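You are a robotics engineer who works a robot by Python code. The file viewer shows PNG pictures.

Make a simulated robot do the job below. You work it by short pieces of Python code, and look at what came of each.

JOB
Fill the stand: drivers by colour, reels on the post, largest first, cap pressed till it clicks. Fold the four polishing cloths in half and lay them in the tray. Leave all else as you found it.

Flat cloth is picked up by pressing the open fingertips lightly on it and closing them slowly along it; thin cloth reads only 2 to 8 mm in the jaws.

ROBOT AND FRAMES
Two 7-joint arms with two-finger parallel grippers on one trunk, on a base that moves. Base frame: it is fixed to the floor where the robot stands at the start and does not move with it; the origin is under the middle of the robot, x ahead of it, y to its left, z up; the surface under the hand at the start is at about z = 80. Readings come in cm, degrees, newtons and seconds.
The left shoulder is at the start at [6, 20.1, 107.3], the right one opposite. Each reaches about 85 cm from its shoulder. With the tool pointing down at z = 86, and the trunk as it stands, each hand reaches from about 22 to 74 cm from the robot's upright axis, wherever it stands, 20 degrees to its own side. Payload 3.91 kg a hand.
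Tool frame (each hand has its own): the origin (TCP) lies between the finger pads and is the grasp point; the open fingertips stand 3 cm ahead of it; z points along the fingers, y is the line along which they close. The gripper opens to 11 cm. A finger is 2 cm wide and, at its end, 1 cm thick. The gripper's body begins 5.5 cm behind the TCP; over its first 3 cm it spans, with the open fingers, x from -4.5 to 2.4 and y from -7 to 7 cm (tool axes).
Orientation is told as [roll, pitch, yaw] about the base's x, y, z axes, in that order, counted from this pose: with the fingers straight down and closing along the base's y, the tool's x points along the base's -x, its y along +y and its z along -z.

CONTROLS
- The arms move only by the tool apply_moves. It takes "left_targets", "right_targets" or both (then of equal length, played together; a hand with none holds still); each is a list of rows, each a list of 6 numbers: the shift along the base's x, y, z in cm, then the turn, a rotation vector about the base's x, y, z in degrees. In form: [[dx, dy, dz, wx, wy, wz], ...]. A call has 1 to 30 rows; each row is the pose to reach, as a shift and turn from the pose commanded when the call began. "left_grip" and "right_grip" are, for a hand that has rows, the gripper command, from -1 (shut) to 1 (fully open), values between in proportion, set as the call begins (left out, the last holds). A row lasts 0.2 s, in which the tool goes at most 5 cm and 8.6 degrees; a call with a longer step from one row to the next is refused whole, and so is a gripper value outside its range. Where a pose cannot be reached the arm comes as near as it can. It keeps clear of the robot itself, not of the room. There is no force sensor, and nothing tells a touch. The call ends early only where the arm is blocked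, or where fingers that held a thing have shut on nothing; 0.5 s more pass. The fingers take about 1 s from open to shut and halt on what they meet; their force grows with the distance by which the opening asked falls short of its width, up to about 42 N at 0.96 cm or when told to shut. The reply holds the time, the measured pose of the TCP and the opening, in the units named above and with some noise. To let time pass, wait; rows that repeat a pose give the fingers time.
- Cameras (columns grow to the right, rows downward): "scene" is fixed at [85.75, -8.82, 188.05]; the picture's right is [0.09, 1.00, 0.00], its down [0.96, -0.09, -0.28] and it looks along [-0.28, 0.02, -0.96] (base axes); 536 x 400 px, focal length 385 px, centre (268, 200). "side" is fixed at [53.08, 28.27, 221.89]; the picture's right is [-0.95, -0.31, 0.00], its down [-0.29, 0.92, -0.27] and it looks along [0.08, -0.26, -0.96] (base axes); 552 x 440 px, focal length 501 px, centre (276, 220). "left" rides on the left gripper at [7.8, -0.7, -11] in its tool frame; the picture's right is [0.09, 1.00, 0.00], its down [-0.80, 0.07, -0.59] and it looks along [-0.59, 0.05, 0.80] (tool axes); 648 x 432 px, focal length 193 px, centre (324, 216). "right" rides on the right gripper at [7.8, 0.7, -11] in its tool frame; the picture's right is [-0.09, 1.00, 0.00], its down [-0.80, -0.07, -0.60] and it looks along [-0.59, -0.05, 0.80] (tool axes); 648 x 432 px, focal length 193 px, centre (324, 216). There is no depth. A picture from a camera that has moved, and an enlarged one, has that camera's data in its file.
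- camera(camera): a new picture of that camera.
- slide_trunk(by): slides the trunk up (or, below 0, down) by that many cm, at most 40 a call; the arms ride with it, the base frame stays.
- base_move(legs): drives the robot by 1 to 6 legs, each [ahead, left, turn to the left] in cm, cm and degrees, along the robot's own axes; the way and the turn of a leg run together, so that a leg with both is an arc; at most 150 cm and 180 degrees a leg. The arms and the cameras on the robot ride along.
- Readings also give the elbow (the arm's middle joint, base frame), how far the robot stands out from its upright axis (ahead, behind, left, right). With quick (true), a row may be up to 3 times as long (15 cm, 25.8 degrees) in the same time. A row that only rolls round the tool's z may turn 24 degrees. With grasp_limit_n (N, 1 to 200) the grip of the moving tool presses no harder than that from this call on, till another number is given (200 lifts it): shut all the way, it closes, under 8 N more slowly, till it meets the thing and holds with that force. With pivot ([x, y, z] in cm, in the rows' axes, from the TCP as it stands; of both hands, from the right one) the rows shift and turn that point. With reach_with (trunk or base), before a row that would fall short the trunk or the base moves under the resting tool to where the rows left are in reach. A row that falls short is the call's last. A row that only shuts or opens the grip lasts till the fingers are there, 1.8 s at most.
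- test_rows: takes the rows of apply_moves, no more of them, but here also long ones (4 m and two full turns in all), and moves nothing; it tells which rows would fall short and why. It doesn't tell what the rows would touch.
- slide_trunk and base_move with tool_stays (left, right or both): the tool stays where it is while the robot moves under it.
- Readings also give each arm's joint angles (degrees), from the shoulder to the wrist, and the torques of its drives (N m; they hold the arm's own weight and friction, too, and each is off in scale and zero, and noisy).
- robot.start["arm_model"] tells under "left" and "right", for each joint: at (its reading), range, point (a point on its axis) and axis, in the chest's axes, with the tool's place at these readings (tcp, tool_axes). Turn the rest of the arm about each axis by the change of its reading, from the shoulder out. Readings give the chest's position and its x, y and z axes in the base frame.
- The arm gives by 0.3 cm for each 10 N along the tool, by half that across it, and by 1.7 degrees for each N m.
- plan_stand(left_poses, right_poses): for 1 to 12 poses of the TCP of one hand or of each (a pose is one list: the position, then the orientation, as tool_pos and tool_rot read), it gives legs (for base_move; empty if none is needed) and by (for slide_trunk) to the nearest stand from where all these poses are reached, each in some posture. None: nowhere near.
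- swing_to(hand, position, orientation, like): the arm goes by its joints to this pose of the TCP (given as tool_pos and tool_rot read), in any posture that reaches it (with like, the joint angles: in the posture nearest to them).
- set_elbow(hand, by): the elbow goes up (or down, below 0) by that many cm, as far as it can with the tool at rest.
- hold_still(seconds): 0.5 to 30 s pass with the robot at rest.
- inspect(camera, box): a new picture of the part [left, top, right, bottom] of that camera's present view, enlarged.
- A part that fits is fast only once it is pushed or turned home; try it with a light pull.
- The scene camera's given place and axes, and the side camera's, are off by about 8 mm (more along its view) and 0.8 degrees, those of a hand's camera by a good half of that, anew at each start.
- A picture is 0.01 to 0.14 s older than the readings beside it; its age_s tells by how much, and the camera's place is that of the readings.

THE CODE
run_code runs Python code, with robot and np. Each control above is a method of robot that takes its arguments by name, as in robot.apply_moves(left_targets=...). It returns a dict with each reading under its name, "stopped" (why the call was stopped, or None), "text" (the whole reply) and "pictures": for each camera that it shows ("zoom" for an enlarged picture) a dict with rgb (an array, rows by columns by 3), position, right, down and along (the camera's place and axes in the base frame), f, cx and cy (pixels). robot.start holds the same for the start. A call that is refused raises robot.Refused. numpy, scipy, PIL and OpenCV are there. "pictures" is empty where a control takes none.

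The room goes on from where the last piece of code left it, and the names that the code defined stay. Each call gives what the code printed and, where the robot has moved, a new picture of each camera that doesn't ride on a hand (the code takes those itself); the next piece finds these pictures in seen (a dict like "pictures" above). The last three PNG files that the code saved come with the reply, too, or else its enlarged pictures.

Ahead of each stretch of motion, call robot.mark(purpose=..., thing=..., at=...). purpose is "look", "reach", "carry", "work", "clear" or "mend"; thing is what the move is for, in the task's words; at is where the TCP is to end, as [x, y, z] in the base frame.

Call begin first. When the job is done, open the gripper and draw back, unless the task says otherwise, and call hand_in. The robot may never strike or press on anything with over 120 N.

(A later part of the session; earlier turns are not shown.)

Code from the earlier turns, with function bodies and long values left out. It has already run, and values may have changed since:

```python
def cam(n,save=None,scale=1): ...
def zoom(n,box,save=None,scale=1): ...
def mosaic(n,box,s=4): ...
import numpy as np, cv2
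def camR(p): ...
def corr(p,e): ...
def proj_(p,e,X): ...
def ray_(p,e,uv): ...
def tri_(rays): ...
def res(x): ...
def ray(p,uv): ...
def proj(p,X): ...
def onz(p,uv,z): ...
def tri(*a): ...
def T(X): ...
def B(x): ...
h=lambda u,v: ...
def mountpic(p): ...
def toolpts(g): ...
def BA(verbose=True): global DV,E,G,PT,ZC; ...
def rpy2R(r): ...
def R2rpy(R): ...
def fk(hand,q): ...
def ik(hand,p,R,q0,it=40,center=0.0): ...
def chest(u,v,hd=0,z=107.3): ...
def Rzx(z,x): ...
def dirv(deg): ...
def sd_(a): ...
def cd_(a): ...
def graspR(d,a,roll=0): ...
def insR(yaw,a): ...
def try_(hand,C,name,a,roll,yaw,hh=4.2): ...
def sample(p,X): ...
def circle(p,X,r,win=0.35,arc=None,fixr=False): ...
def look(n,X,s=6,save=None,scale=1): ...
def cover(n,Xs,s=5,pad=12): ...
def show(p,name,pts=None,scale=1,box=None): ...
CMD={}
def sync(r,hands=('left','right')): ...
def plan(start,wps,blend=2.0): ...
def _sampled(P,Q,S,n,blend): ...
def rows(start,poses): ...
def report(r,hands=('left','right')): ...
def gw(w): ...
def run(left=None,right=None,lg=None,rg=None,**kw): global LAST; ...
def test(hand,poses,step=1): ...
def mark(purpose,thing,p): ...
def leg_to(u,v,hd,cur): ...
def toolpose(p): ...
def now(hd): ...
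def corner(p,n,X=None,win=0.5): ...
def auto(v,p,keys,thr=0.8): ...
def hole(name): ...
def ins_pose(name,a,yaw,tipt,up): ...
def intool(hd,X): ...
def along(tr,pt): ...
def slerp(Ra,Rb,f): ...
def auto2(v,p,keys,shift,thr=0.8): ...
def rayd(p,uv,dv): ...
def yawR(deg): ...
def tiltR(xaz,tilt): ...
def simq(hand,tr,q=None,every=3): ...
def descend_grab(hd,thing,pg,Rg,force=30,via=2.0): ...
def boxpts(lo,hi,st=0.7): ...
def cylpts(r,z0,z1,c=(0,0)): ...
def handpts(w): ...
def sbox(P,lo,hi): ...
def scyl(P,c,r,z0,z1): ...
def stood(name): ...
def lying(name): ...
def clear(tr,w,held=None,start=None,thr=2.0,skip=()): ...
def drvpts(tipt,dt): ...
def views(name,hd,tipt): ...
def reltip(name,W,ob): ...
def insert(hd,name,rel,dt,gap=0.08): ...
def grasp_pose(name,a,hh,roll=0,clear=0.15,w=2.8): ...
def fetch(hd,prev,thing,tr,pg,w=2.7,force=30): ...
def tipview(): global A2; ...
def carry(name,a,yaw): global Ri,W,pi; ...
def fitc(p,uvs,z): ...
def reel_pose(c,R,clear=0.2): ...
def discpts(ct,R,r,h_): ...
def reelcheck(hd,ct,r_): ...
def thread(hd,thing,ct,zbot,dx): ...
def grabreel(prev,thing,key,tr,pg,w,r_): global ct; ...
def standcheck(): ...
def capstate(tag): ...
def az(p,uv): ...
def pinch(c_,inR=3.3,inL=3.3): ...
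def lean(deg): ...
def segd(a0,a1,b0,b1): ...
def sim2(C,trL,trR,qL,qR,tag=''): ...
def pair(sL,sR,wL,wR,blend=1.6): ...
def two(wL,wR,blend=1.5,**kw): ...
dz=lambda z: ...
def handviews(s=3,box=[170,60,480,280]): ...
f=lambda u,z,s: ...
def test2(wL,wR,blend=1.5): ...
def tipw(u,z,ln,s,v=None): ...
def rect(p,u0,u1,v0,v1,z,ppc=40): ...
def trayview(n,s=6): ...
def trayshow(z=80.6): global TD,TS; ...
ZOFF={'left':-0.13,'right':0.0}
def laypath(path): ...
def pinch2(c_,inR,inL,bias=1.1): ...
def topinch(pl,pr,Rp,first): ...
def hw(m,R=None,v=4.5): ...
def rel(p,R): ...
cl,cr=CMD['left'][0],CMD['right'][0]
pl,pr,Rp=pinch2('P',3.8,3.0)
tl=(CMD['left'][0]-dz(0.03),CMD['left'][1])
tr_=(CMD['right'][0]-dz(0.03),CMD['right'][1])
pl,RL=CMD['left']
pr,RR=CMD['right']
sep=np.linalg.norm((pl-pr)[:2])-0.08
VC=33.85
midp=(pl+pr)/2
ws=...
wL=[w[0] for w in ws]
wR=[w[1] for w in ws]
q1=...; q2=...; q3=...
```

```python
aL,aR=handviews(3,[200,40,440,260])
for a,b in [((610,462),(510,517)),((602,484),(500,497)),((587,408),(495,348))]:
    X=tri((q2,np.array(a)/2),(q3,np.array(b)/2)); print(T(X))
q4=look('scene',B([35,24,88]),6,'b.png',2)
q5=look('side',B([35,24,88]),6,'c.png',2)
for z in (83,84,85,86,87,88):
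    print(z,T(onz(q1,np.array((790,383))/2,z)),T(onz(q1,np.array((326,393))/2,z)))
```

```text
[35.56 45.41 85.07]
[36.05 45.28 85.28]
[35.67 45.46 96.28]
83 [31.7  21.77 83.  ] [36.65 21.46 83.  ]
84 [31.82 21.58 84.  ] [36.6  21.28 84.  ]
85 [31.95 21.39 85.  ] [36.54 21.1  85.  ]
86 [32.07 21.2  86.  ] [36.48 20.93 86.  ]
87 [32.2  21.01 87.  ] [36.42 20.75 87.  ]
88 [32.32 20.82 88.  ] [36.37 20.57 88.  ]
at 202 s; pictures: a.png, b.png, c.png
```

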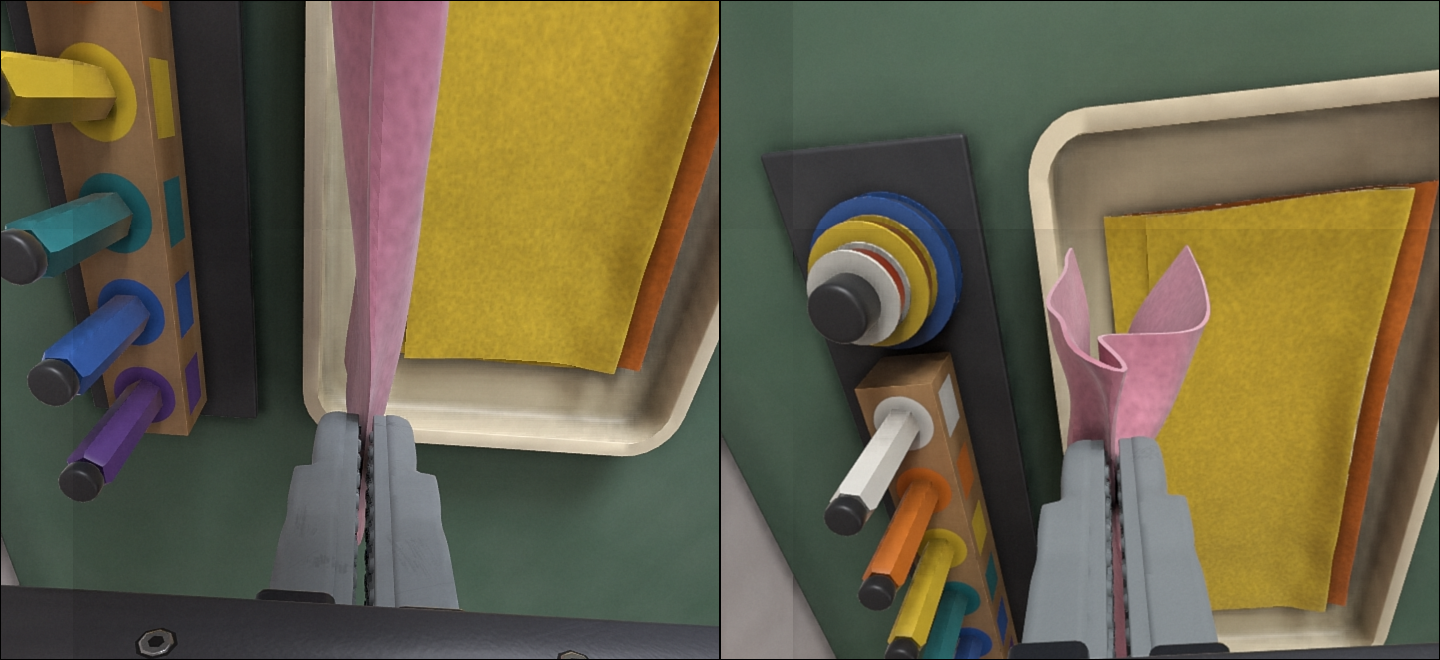

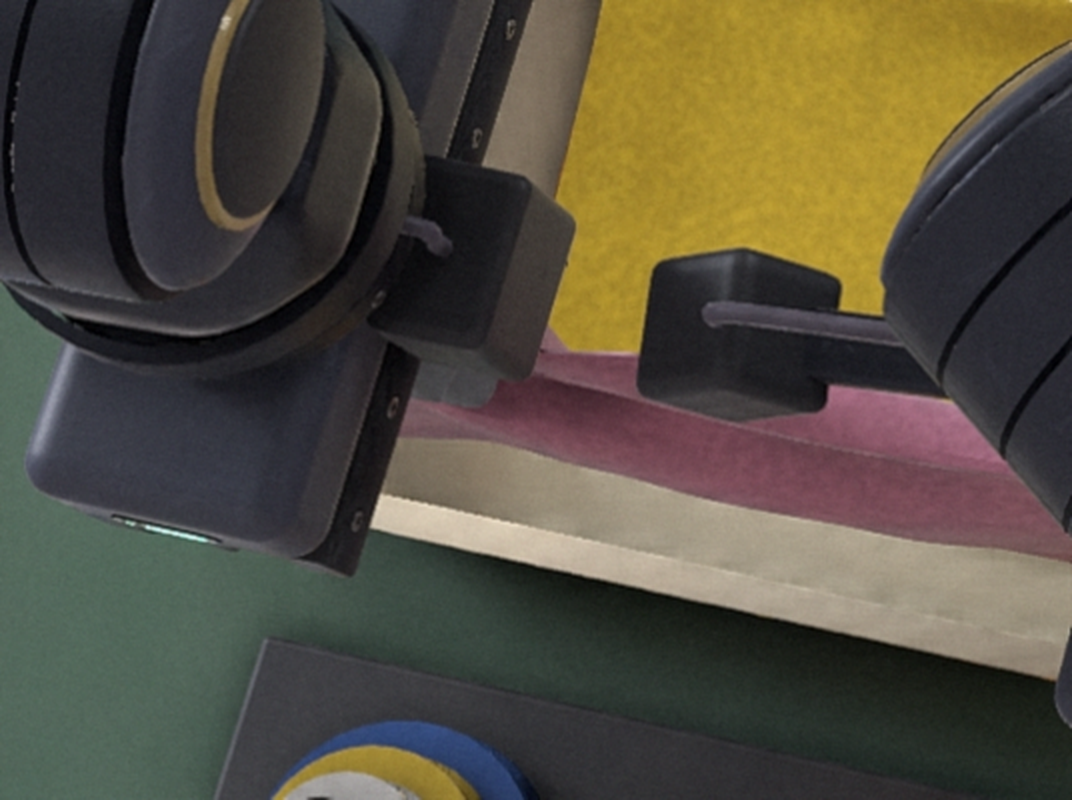

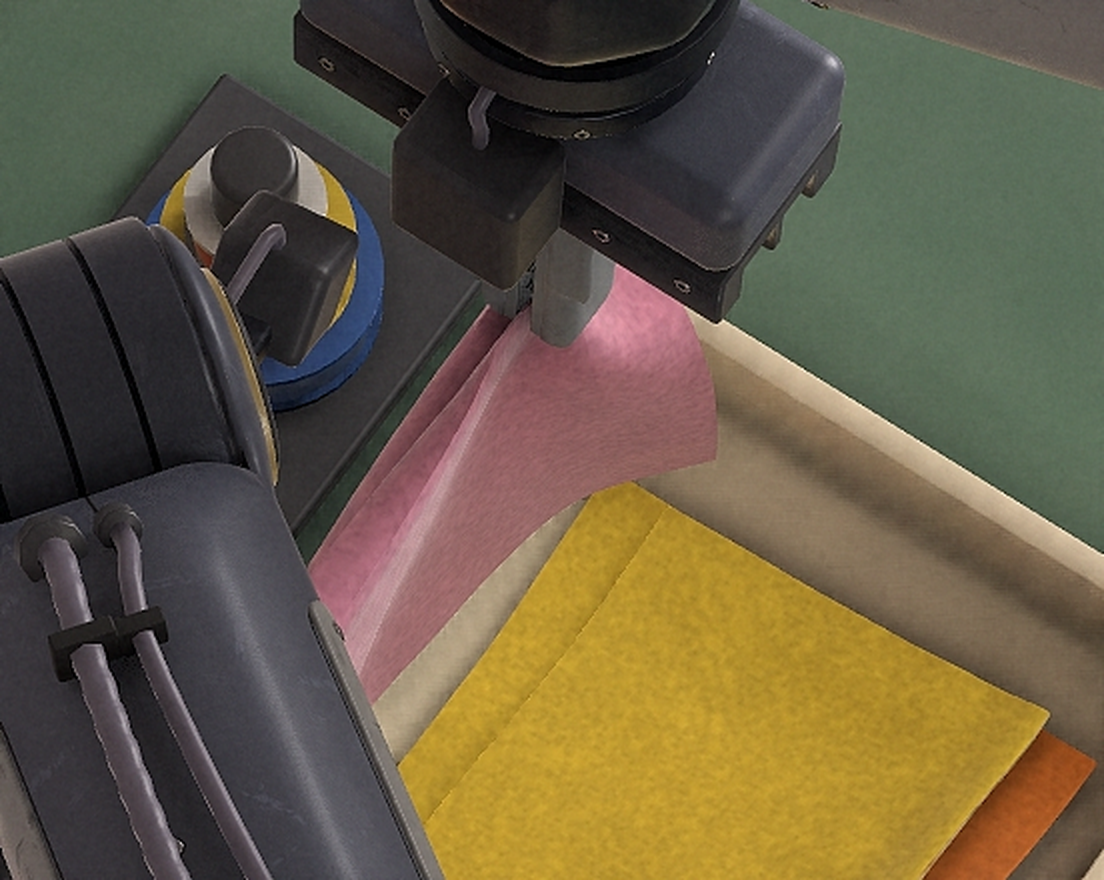

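```python
print(T(tri((q1,np.array((790,383))/2),(q5,np.array((716,460))/2))))
q6=zoom('right',[280,100,388,172],'a.png',2); q6['name']='right'
q7=zoom('right',[280,130,388,202],'b.png',2); q7['name']='right'
q8=zoom('left',[216,0,432,144],'c.png',2); q8['name']='left'
```

```text
[32.01 21.24 85.72]
at 202 s; pictures: a.png, b.png, c.png
```

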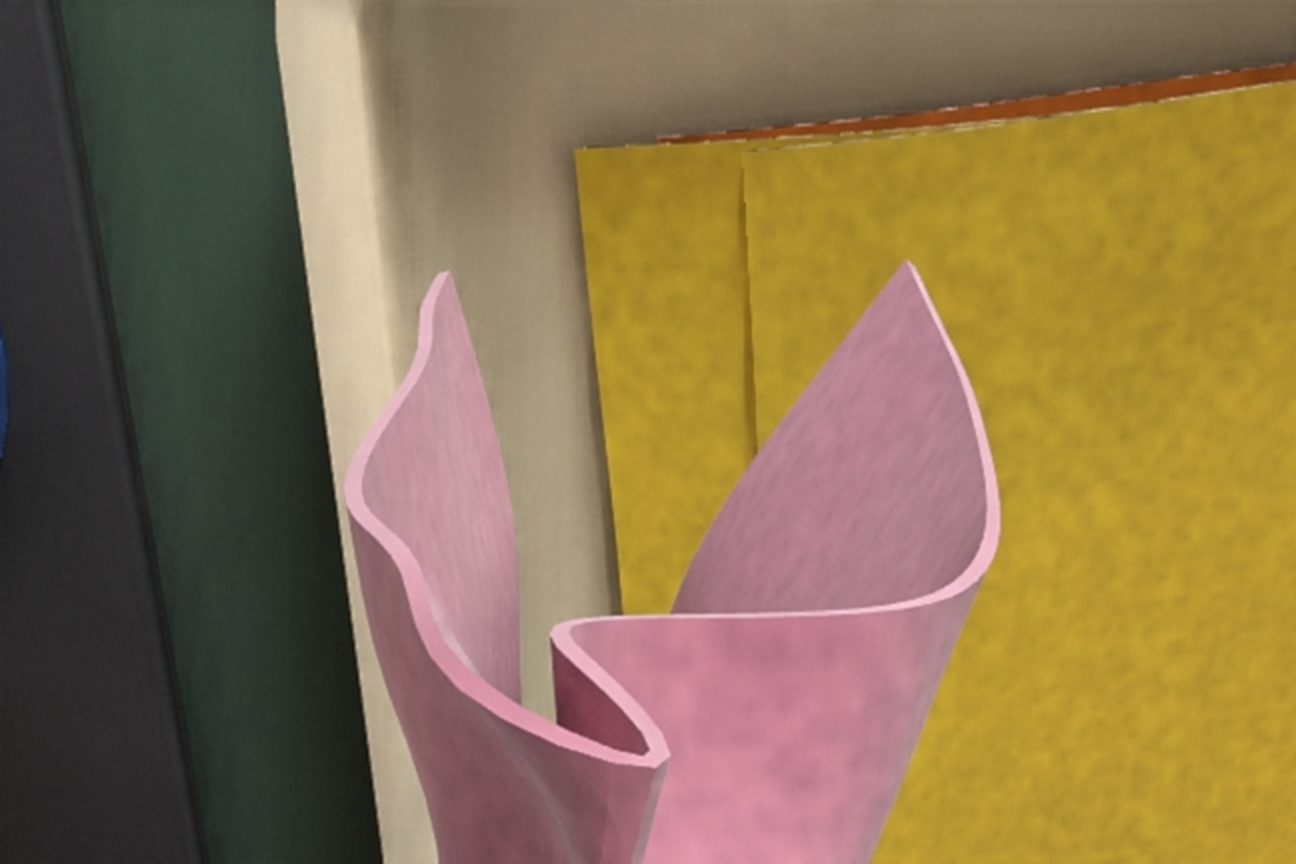

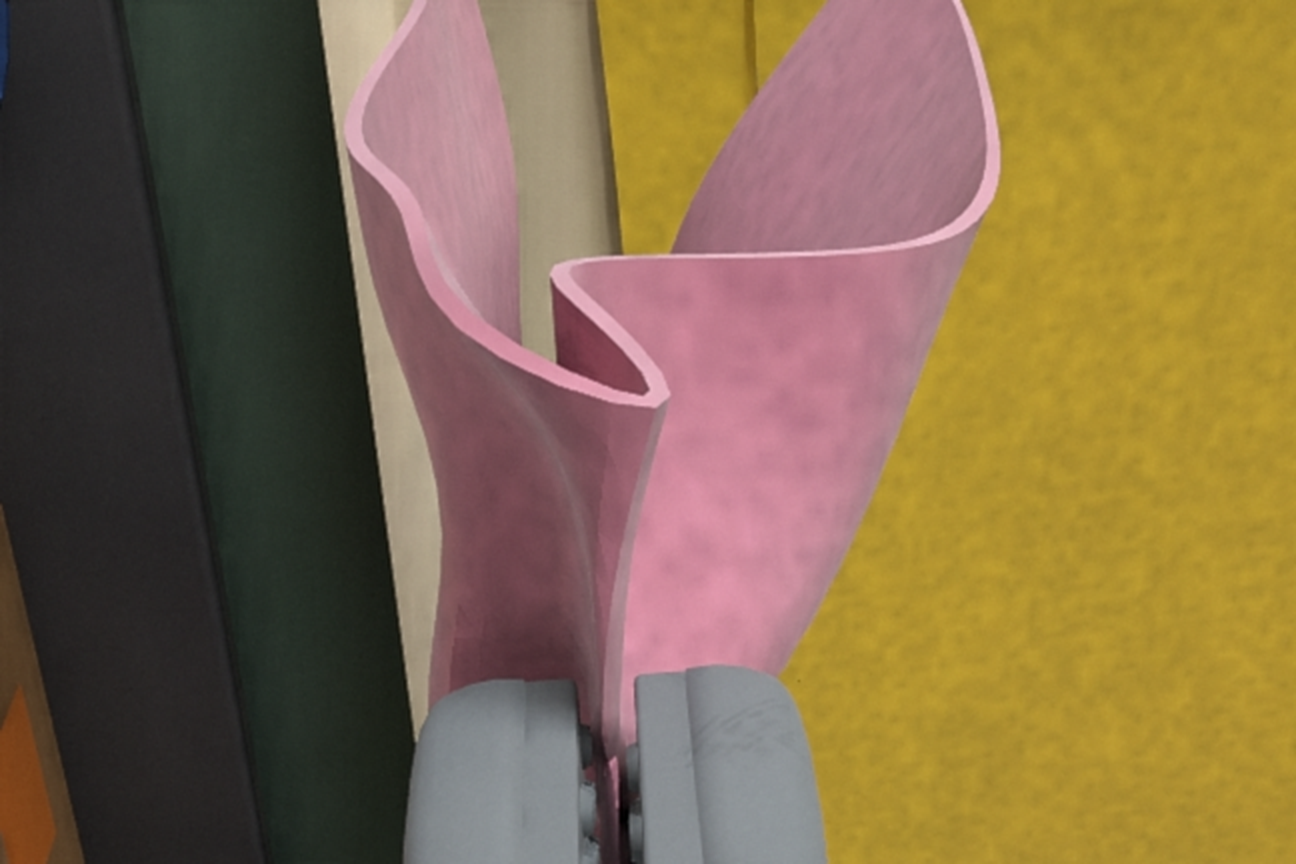

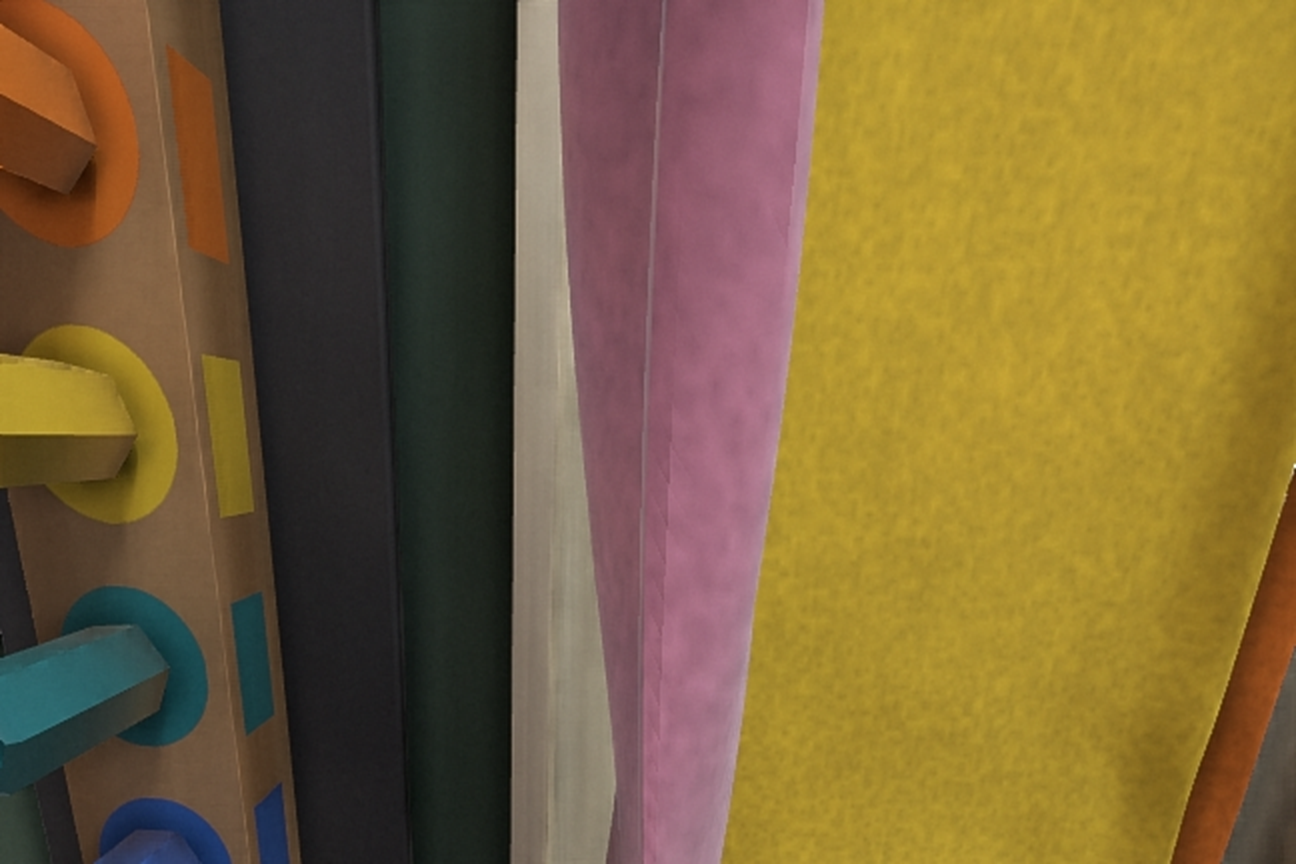

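```python
VC=34.0
p1=[(23.0,96.2,0,3.8),(20.5,94.8,0,1.8)]
p2=[(20.4,94.0,0,1.2),(20.8,93.0,0,1.2),(23.4,91.3,-1,1.7),(26.9,88.5,-4,1.8),(30.4,85.3,-8,1.8),(33.1,82.1,-12,1.5)]
wL,wR=laypath(p1+p2); print(test2(wL,wR,1.5))
tL,tR=pair(CMD['left'],CMD['right'],wL,wR,1.5)
clear(tL,2.4,None,CMD['left'],thr=3);clear(tR,2.4,None,CMD['right'],thr=3)
```

```text
18 every row is in reach
rows 18 clear: {('fingers', 'tray'): (0.94, 18)}
rows 18 clear: {('fingers', 'tray'): (0.94, 18)}
True
rows 18 clear: {('fingers', 'tray'): (0.75, 18), ('fingers', 'table'): (1.55, 18), ('body', 'blue'): (2.76, 18), ('body', 'teal'): (2.94, 18)}
rows 18 clear: {('fingers', 'tray'): (0.75, 18), ('fingers', 'table'): (1.68, 18), ('body', 'white'): (2.89, 18)}
at 202 s; pictures: scene, side
```

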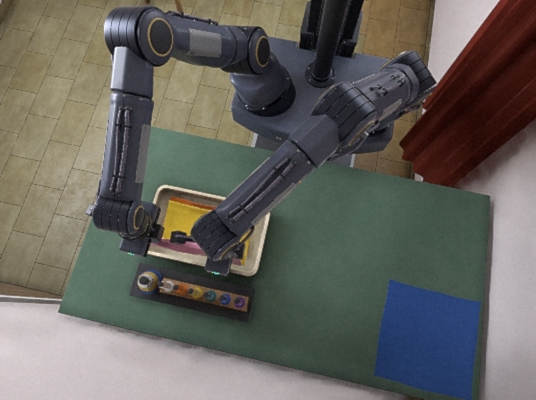

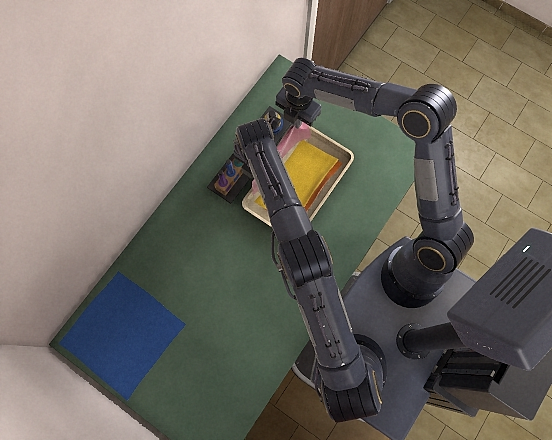

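```python
wL,wR=laypath(p1)
mark('carry','pink polishing cloth',wR[-1][0])
r=two(wL,wR,1.8)
aL,aR=handviews(3,[200,40,440,260])
q4=look('scene',B([21,33,86]),3,'b.png',2)
q5=look('side',B([21,33,86]),4,'c.png',2)
```

```text
t 204.8 stopped None trunk [-51.7, 7.3]
  left [20.34 42.87 97.71] err [-0.16 -0.2   0.04] [ 0.    0.4  -0.05] w 0.23 q [-54.4, 51.5, -13.7, 84.7, -3.9, 59.1, 137.1] elbow [  2.17  62.6  134.4 ] tq [-2.89, -9.88, 0.02, -3.7, -0.18, 0.26, -0.03]
  right [20.32 24.69 97.64] err [-0.18 -0.25 -0.16] [0.2  0.   0.05] w 0.23 q [9.9, 15.6, -0.5, 111.2, -24.9, 52.2, -85.4] elbow [ -4.47  22.76 137.3 ] tq [-1.97, -10.07, 1.1, -5.2, -0.21, 0.03, 0.0]
  left true [20.32 42.93 97.59] off [-0.18 -0.14 -0.08] [-0.02  0.32  0.03]
  right true [20.39 24.67 97.71] off [-0.11 -0.26 -0.09] [ 0.12 -0.01  0.  ]
at 205 s; pictures: scene, side, a.png, b.png, c.png
```

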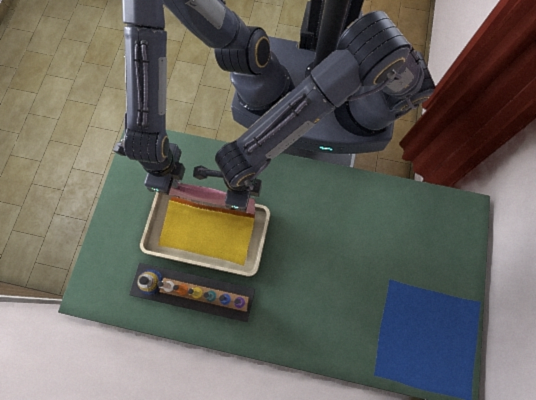

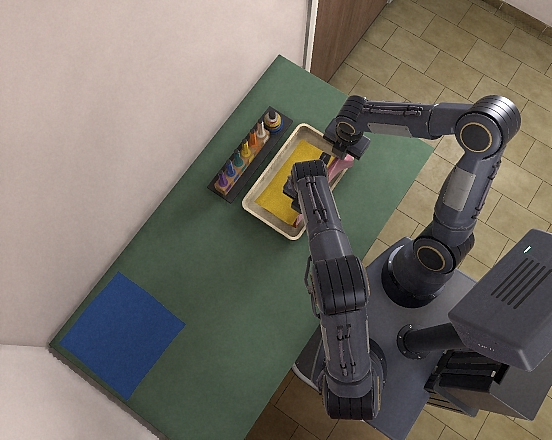

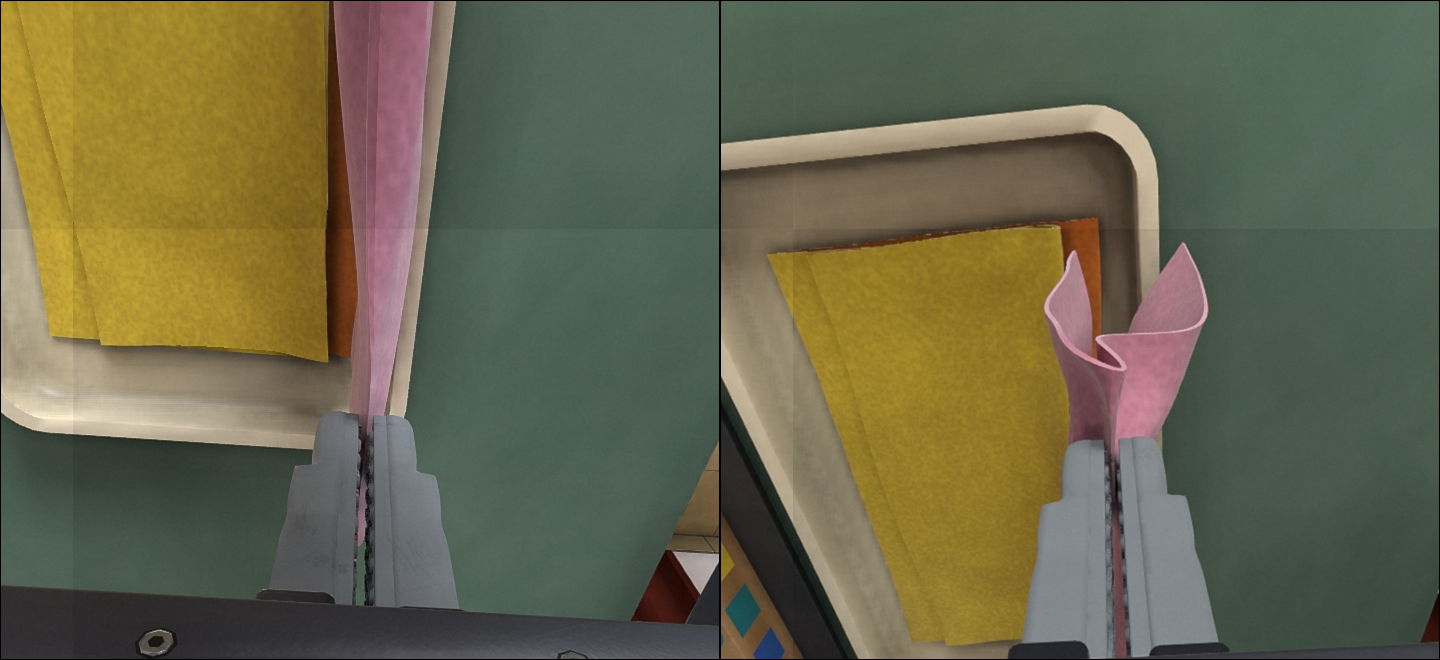

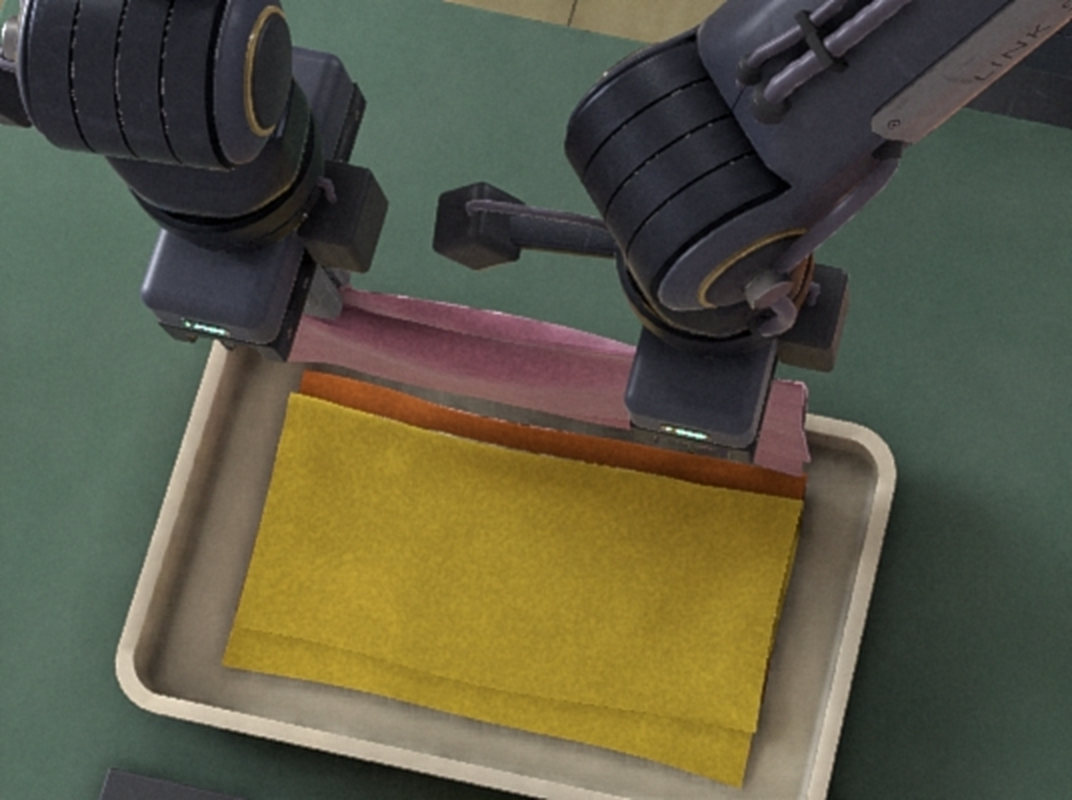

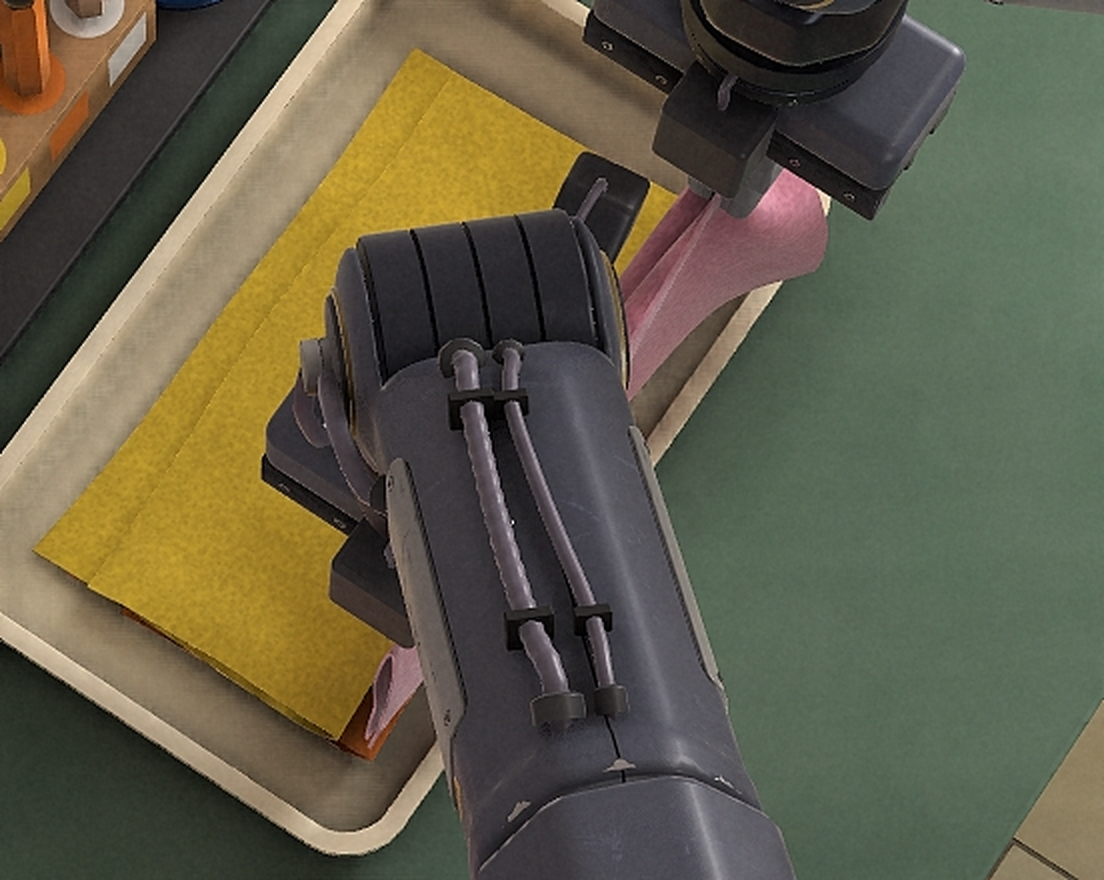

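```python
p2=[(20.6,93.8,0,1.2),(21.2,92.9,0,1.2),(23.6,91.3,-1,1.6),(27.0,88.5,-5,1.7),(30.5,85.3,-10,1.7),(33.3,82.2,-15,1.4)]
wL,wR=laypath(p2)
if test2(wL,wR,1.5):
    tL,tR=pair(CMD['left'],CMD['right'],wL,wR,1.5)
    clear(tL,2.4,None,CMD['left'],thr=3);clear(tR,2.4,None,CMD['right'],thr=3)
    mark('carry','pink polishing cloth',wR[-1][0])
    r=two(wL,wR,1.5)
    aL,aR=handviews(2,[120,20,520,330]); trayshow()
```

```text
14 every row is in reach
rows 14 clear: {('fingers', 'tray'): (0.67, 14)}
rows 14 clear: {('fingers', 'tray'): (0.67, 14)}
rows 14 clear: {('fingers', 'tray'): (0.48, 14), ('fingers', 'table'): (1.54, 14), ('body', 'blue'): (1.87, 14), ('body', 'teal'): (2.1, 14), ('body', 'purple'): (2.32, 14)}
rows 14 clear: {('fingers', 'tray'): (0.48, 14), ('fingers', 'table'): (1.67, 14), ('body', 'white'): (2.01, 14)}
t 208.3 stopped None trunk [-51.7, 7.3]
  left [33.85 42.84 84.95] err [-0.22 -0.22 -0.02] [-0.1  -0.1  -0.35] w 0.23 q [-32.8, 84.8, -10.0, 37.7, 0.8, 80.7, 122.0] elbow [ 15.02  59.49 116.5 ] tq [-5.06, -14.67, 0.3, -3.7, -0.14, 0.36, -0.05]
  right [33.86 24.71 84.92] err [-0.21 -0.23 -0.18] [ 0.    0.1  -0.15] w 0.23 q [10.9, 55.4, -0.9, 69.6, -23.2, 68.4, -87.7] elbow [ 13.94  23.74 123.5 ] tq [-4.78, -17.18, 1.27, -4.62, -0.2, 0.34, -0.01]
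  left true [33.82 42.91 84.83] off [-0.26 -0.15 -0.13] [-0.11 -0.13 -0.33]
  right true [33.93 24.72 84.96] off [-0.15 -0.21 -0.14] [-0.08  0.1  -0.14]
at 208 s; pictures: scene, side, a.png, b.png
```

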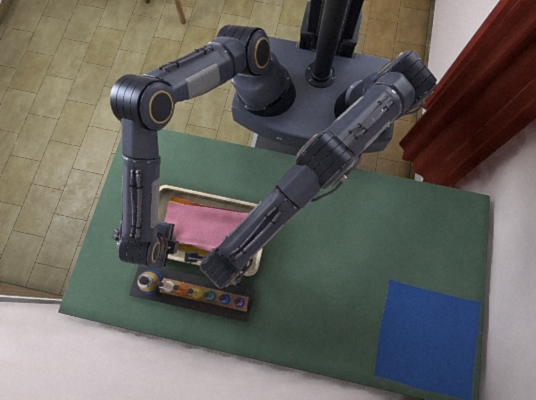

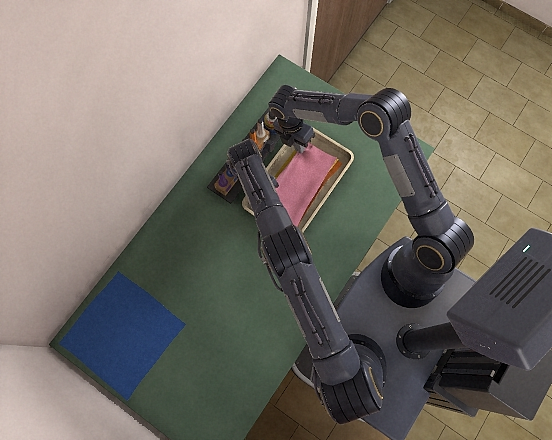

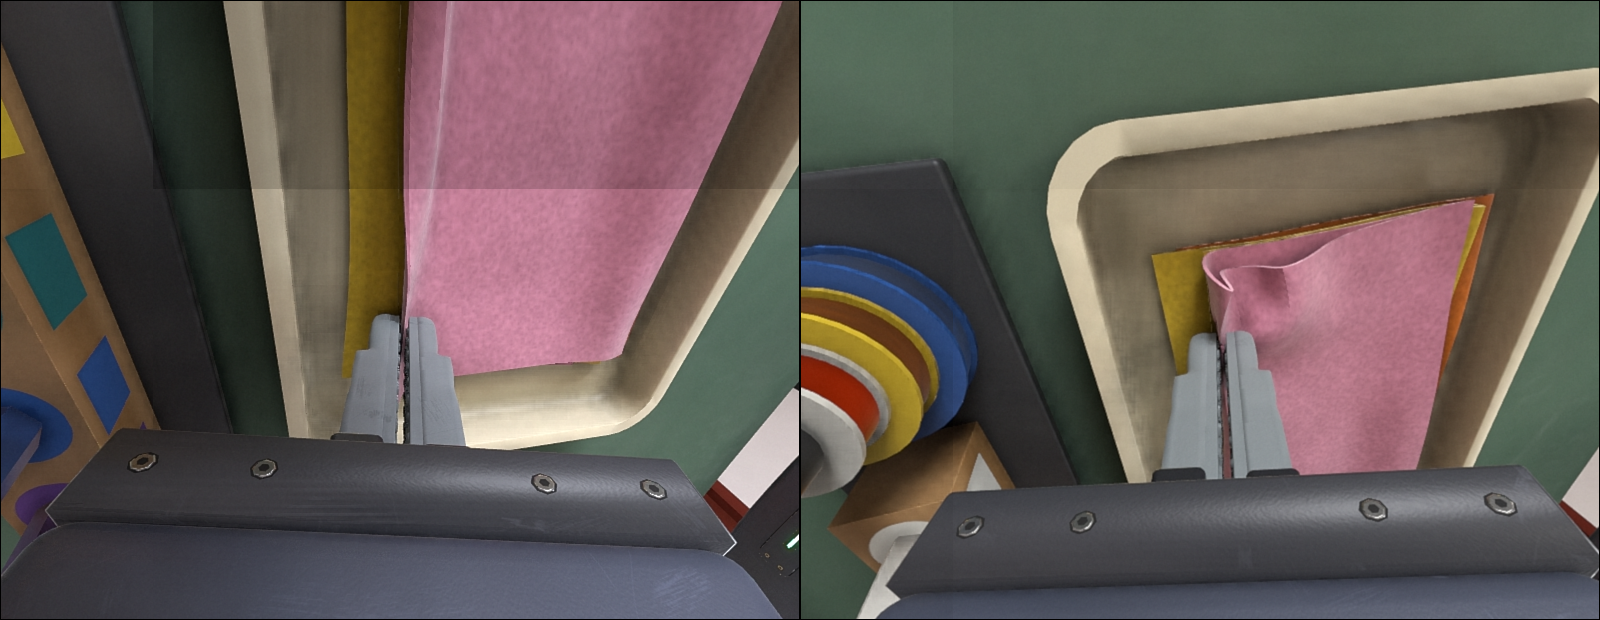

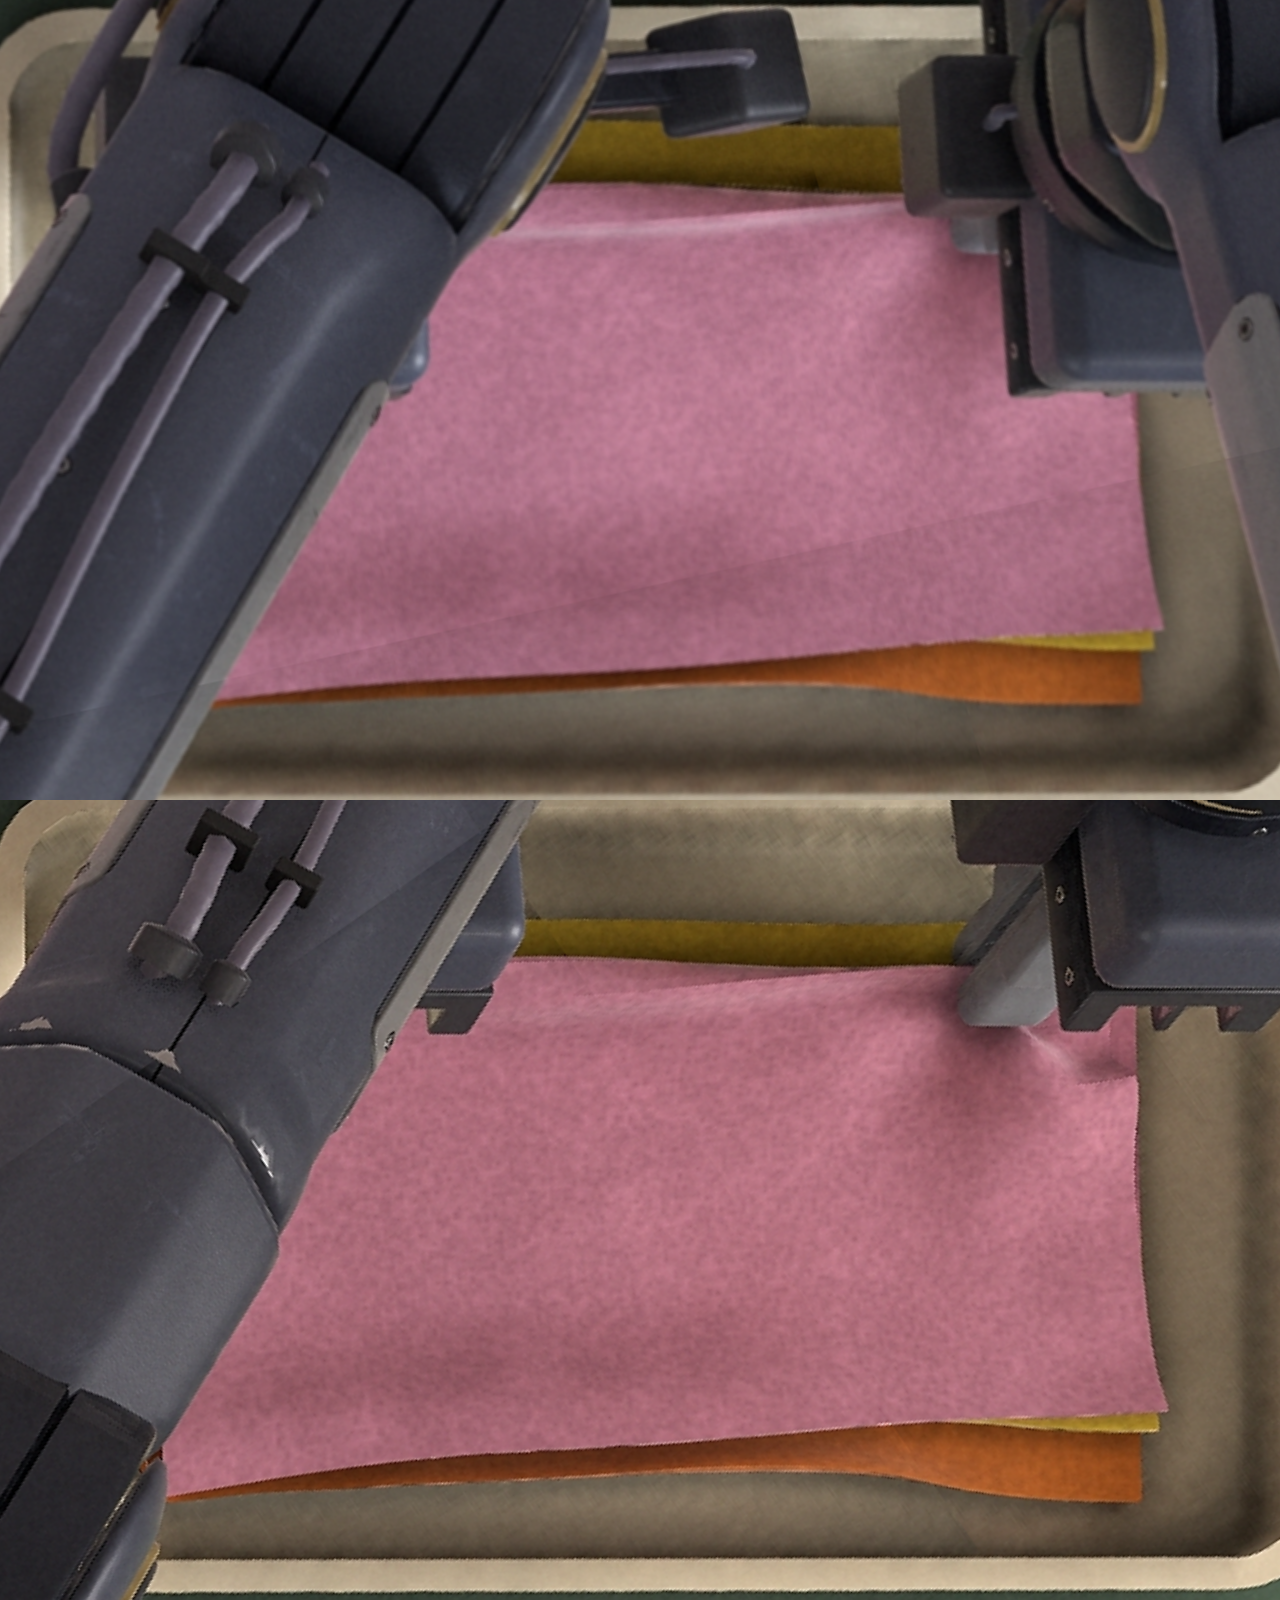

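```python
qa=zoom('right',[310,90,480,203],'a.png',2); qa['name']='right'
qb=zoom('left',[330,130,470,223],'b.png',2); qb['name']='left'
qc=look('side',B([22,44,81]),6,'c.png',2)
```

```text
at 208 s; pictures: a.png, b.png, c.png
```

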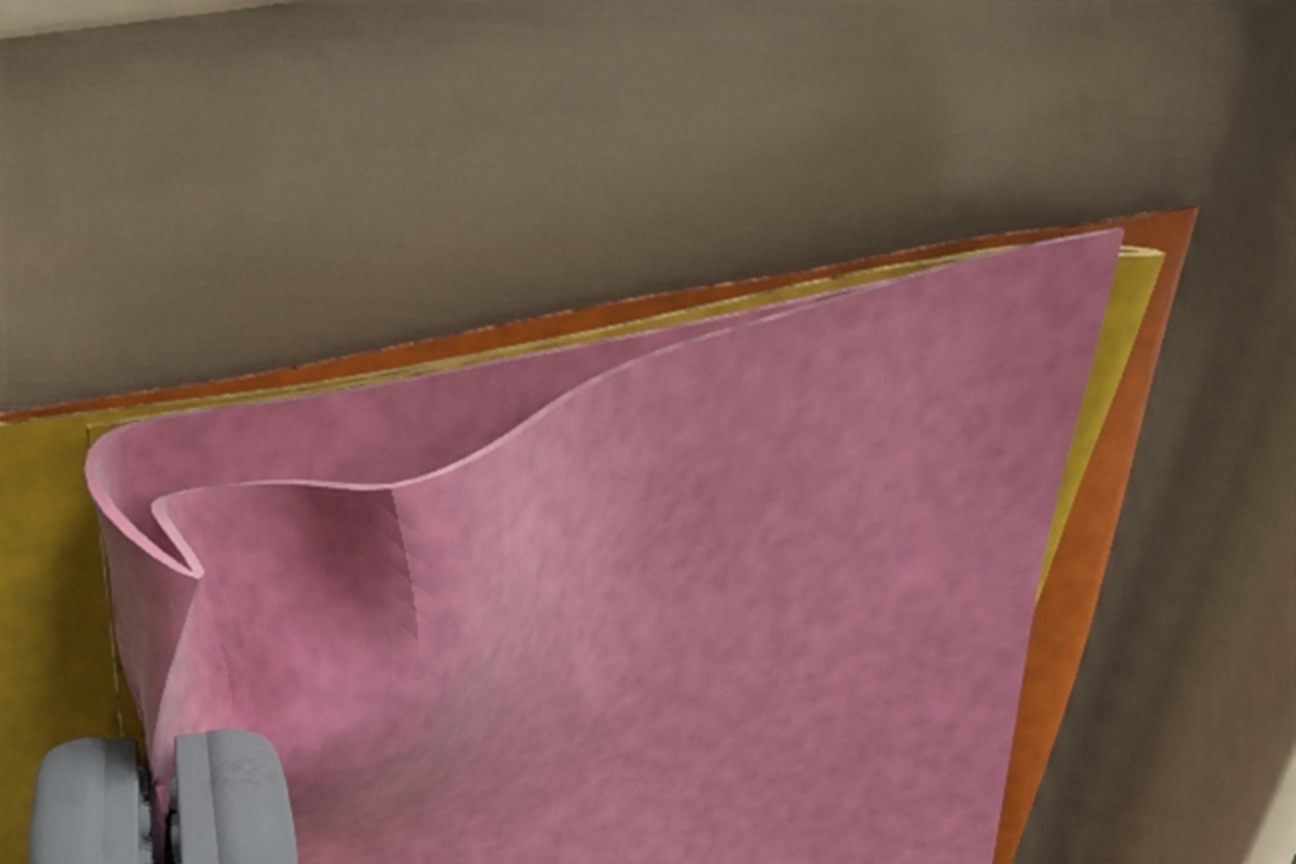

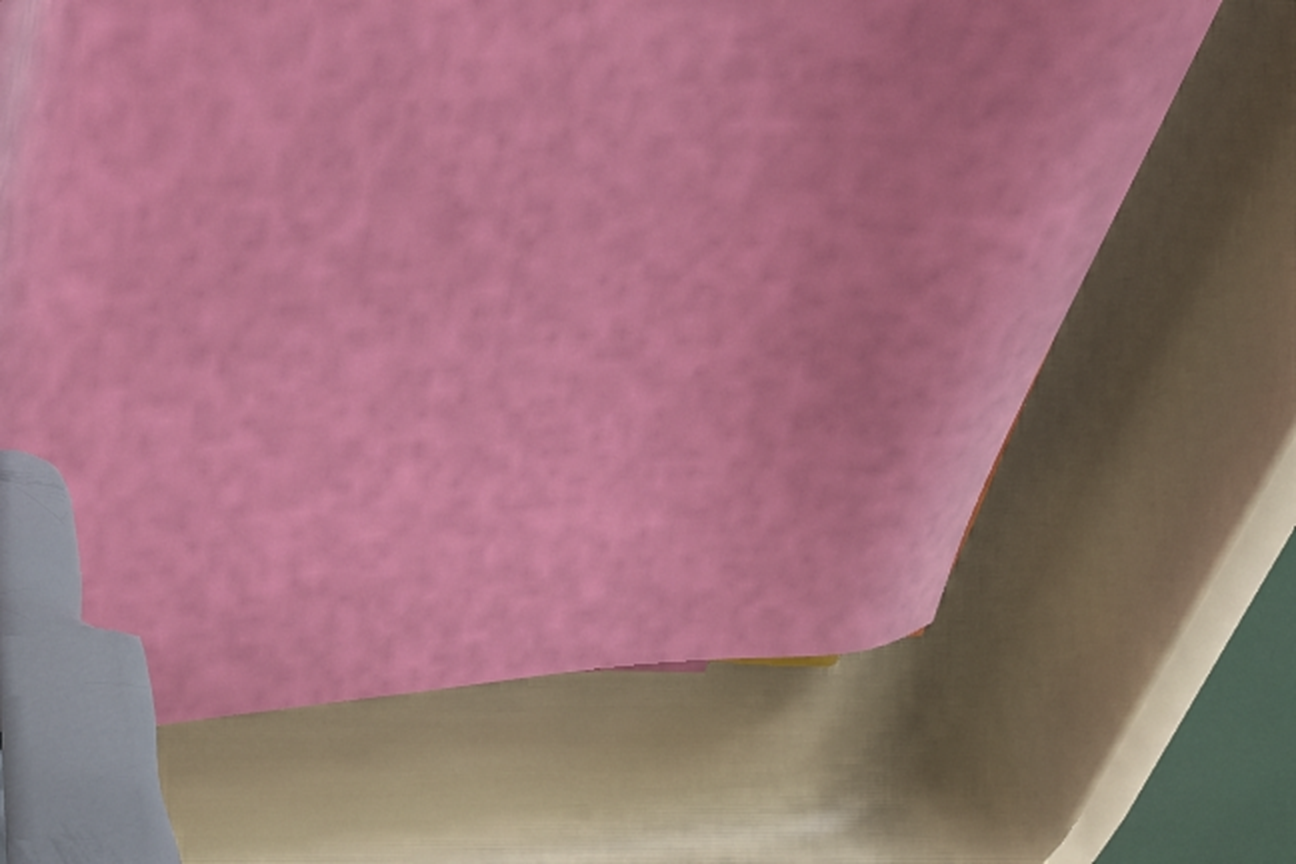

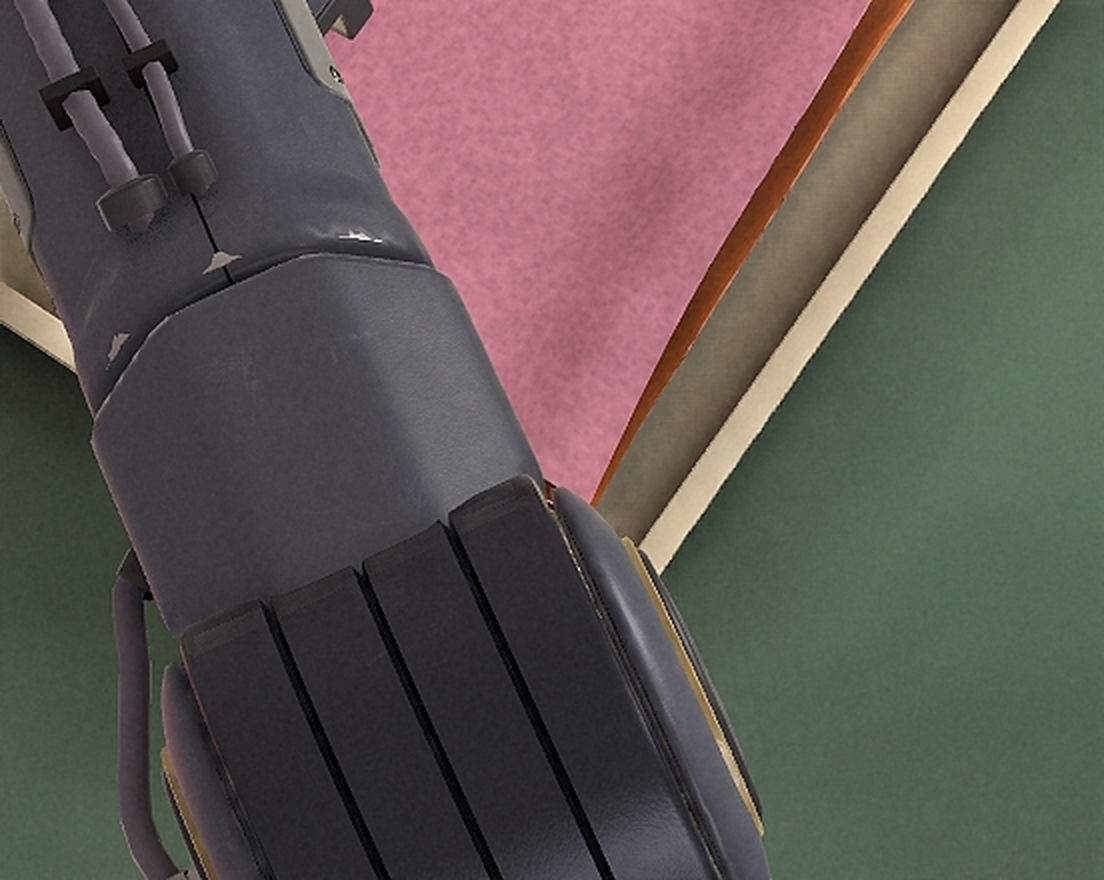

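```python
print(T(onz(qb,np.array((705,668))/2,81.2)),T(onz(qb,np.array((935,622))/2,81.2)),T(onz(qa,np.array((1122,230))/2,81.3)))
seq=[(33.3,82.2,-15),(33.3,82.22,-15),(33.35,82.27,-15),(33.6,82.4,-14),(34.1,82.7,-11.5),(34.6,83.3,-9),(34.9,84.4,-7),(34.7,86.2,-5),(34.0,88.0,-3)]
tL=[tipw(u,z+ZOFF['left'],l,1) for u,z,l in seq]; tR=[tipw(u,z,l,-1) for u,z,l in seq]
clear(tL,2.4,None,CMD['left'],thr=3);clear(tR,2.4,None,CMD['right'],thr=3)
```

```text
[23.35 45.55 81.2 ] [20.32 45.19 81.2 ] [22.03 20.52 81.3 ]
rows 9 clear: {('fingers', 'table'): (1.54, 0.3), ('fingers', 'tray'): (0.21, 6.3), ('body', 'purple'): (2.29, 3), ('body', 'blue'): (1.84, 3), ('body', 'teal'): (2.06, 3)}
rows 9 clear: {('fingers', 'table'): (1.67, 0.3), ('fingers', 'tray'): (0.23, 6), ('body', 'white'): (1.99, 3), ('body', 'cap'): (2.99, 4)}
at 208 s; pictures: none, as the robot has not moved
```

```python
seq=[(33.3,82.2,-15),(33.3,82.22,-15),(33.35,82.27,-15),(33.55,82.45,-14),(33.9,82.8,-11.5),(34.35,83.4,-9),(34.7,84.5,-7),(34.5,86.3,-5),(33.8,88.0,-3)]
tL=[tipw(u,z+ZOFF['left'],l,1) for u,z,l in seq]; tR=[tipw(u,z,l,-1) for u,z,l in seq]
clear(tL,2.4,None,CMD['left'],thr=1.5);clear(tR,2.4,None,CMD['right'],thr=1.5)
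mark('clear','pink polishing cloth',tR[-1][0])
r=run(left=tL,right=tR,lg=2.4,rg=2.4)
aL,aR=handviews(2,[120,20,520,330]); trayshow()
```

```text
rows 9 clear: {('fingers', 'tray'): (0.36, 6.3)}
rows 9 clear: {('fingers', 'tray'): (0.44, 6.3)}
t 211.0 stopped None trunk [-51.7, 7.3]
  left [33.75 42.85 90.86] err [-0.21 -0.21 -0.01] [ 0.    0.1  -0.35] w 2.44 q [-39.5, 72.2, -13.3, 53.4, -2.2, 68.7, 125.2] elbow [ 11.55  59.9  124.  ] tq [-4.93, -13.21, 0.51, -4.23, 0.11, 0.1, -0.06]
  right [33.79 24.63 90.83] err [-0.17 -0.3  -0.17] [ 0.2   0.1  -0.15] w 2.41 q [10.2, 42.5, 0.3, 81.2, -24.1, 58.2, -86.3] elbow [  9.04  22.99 129.3 ] tq [-5.07, -15.55, 2.43, -4.65, 0.13, -0.05, -0.02]
at 211 s; pictures: scene, side, a.png, b.png
```

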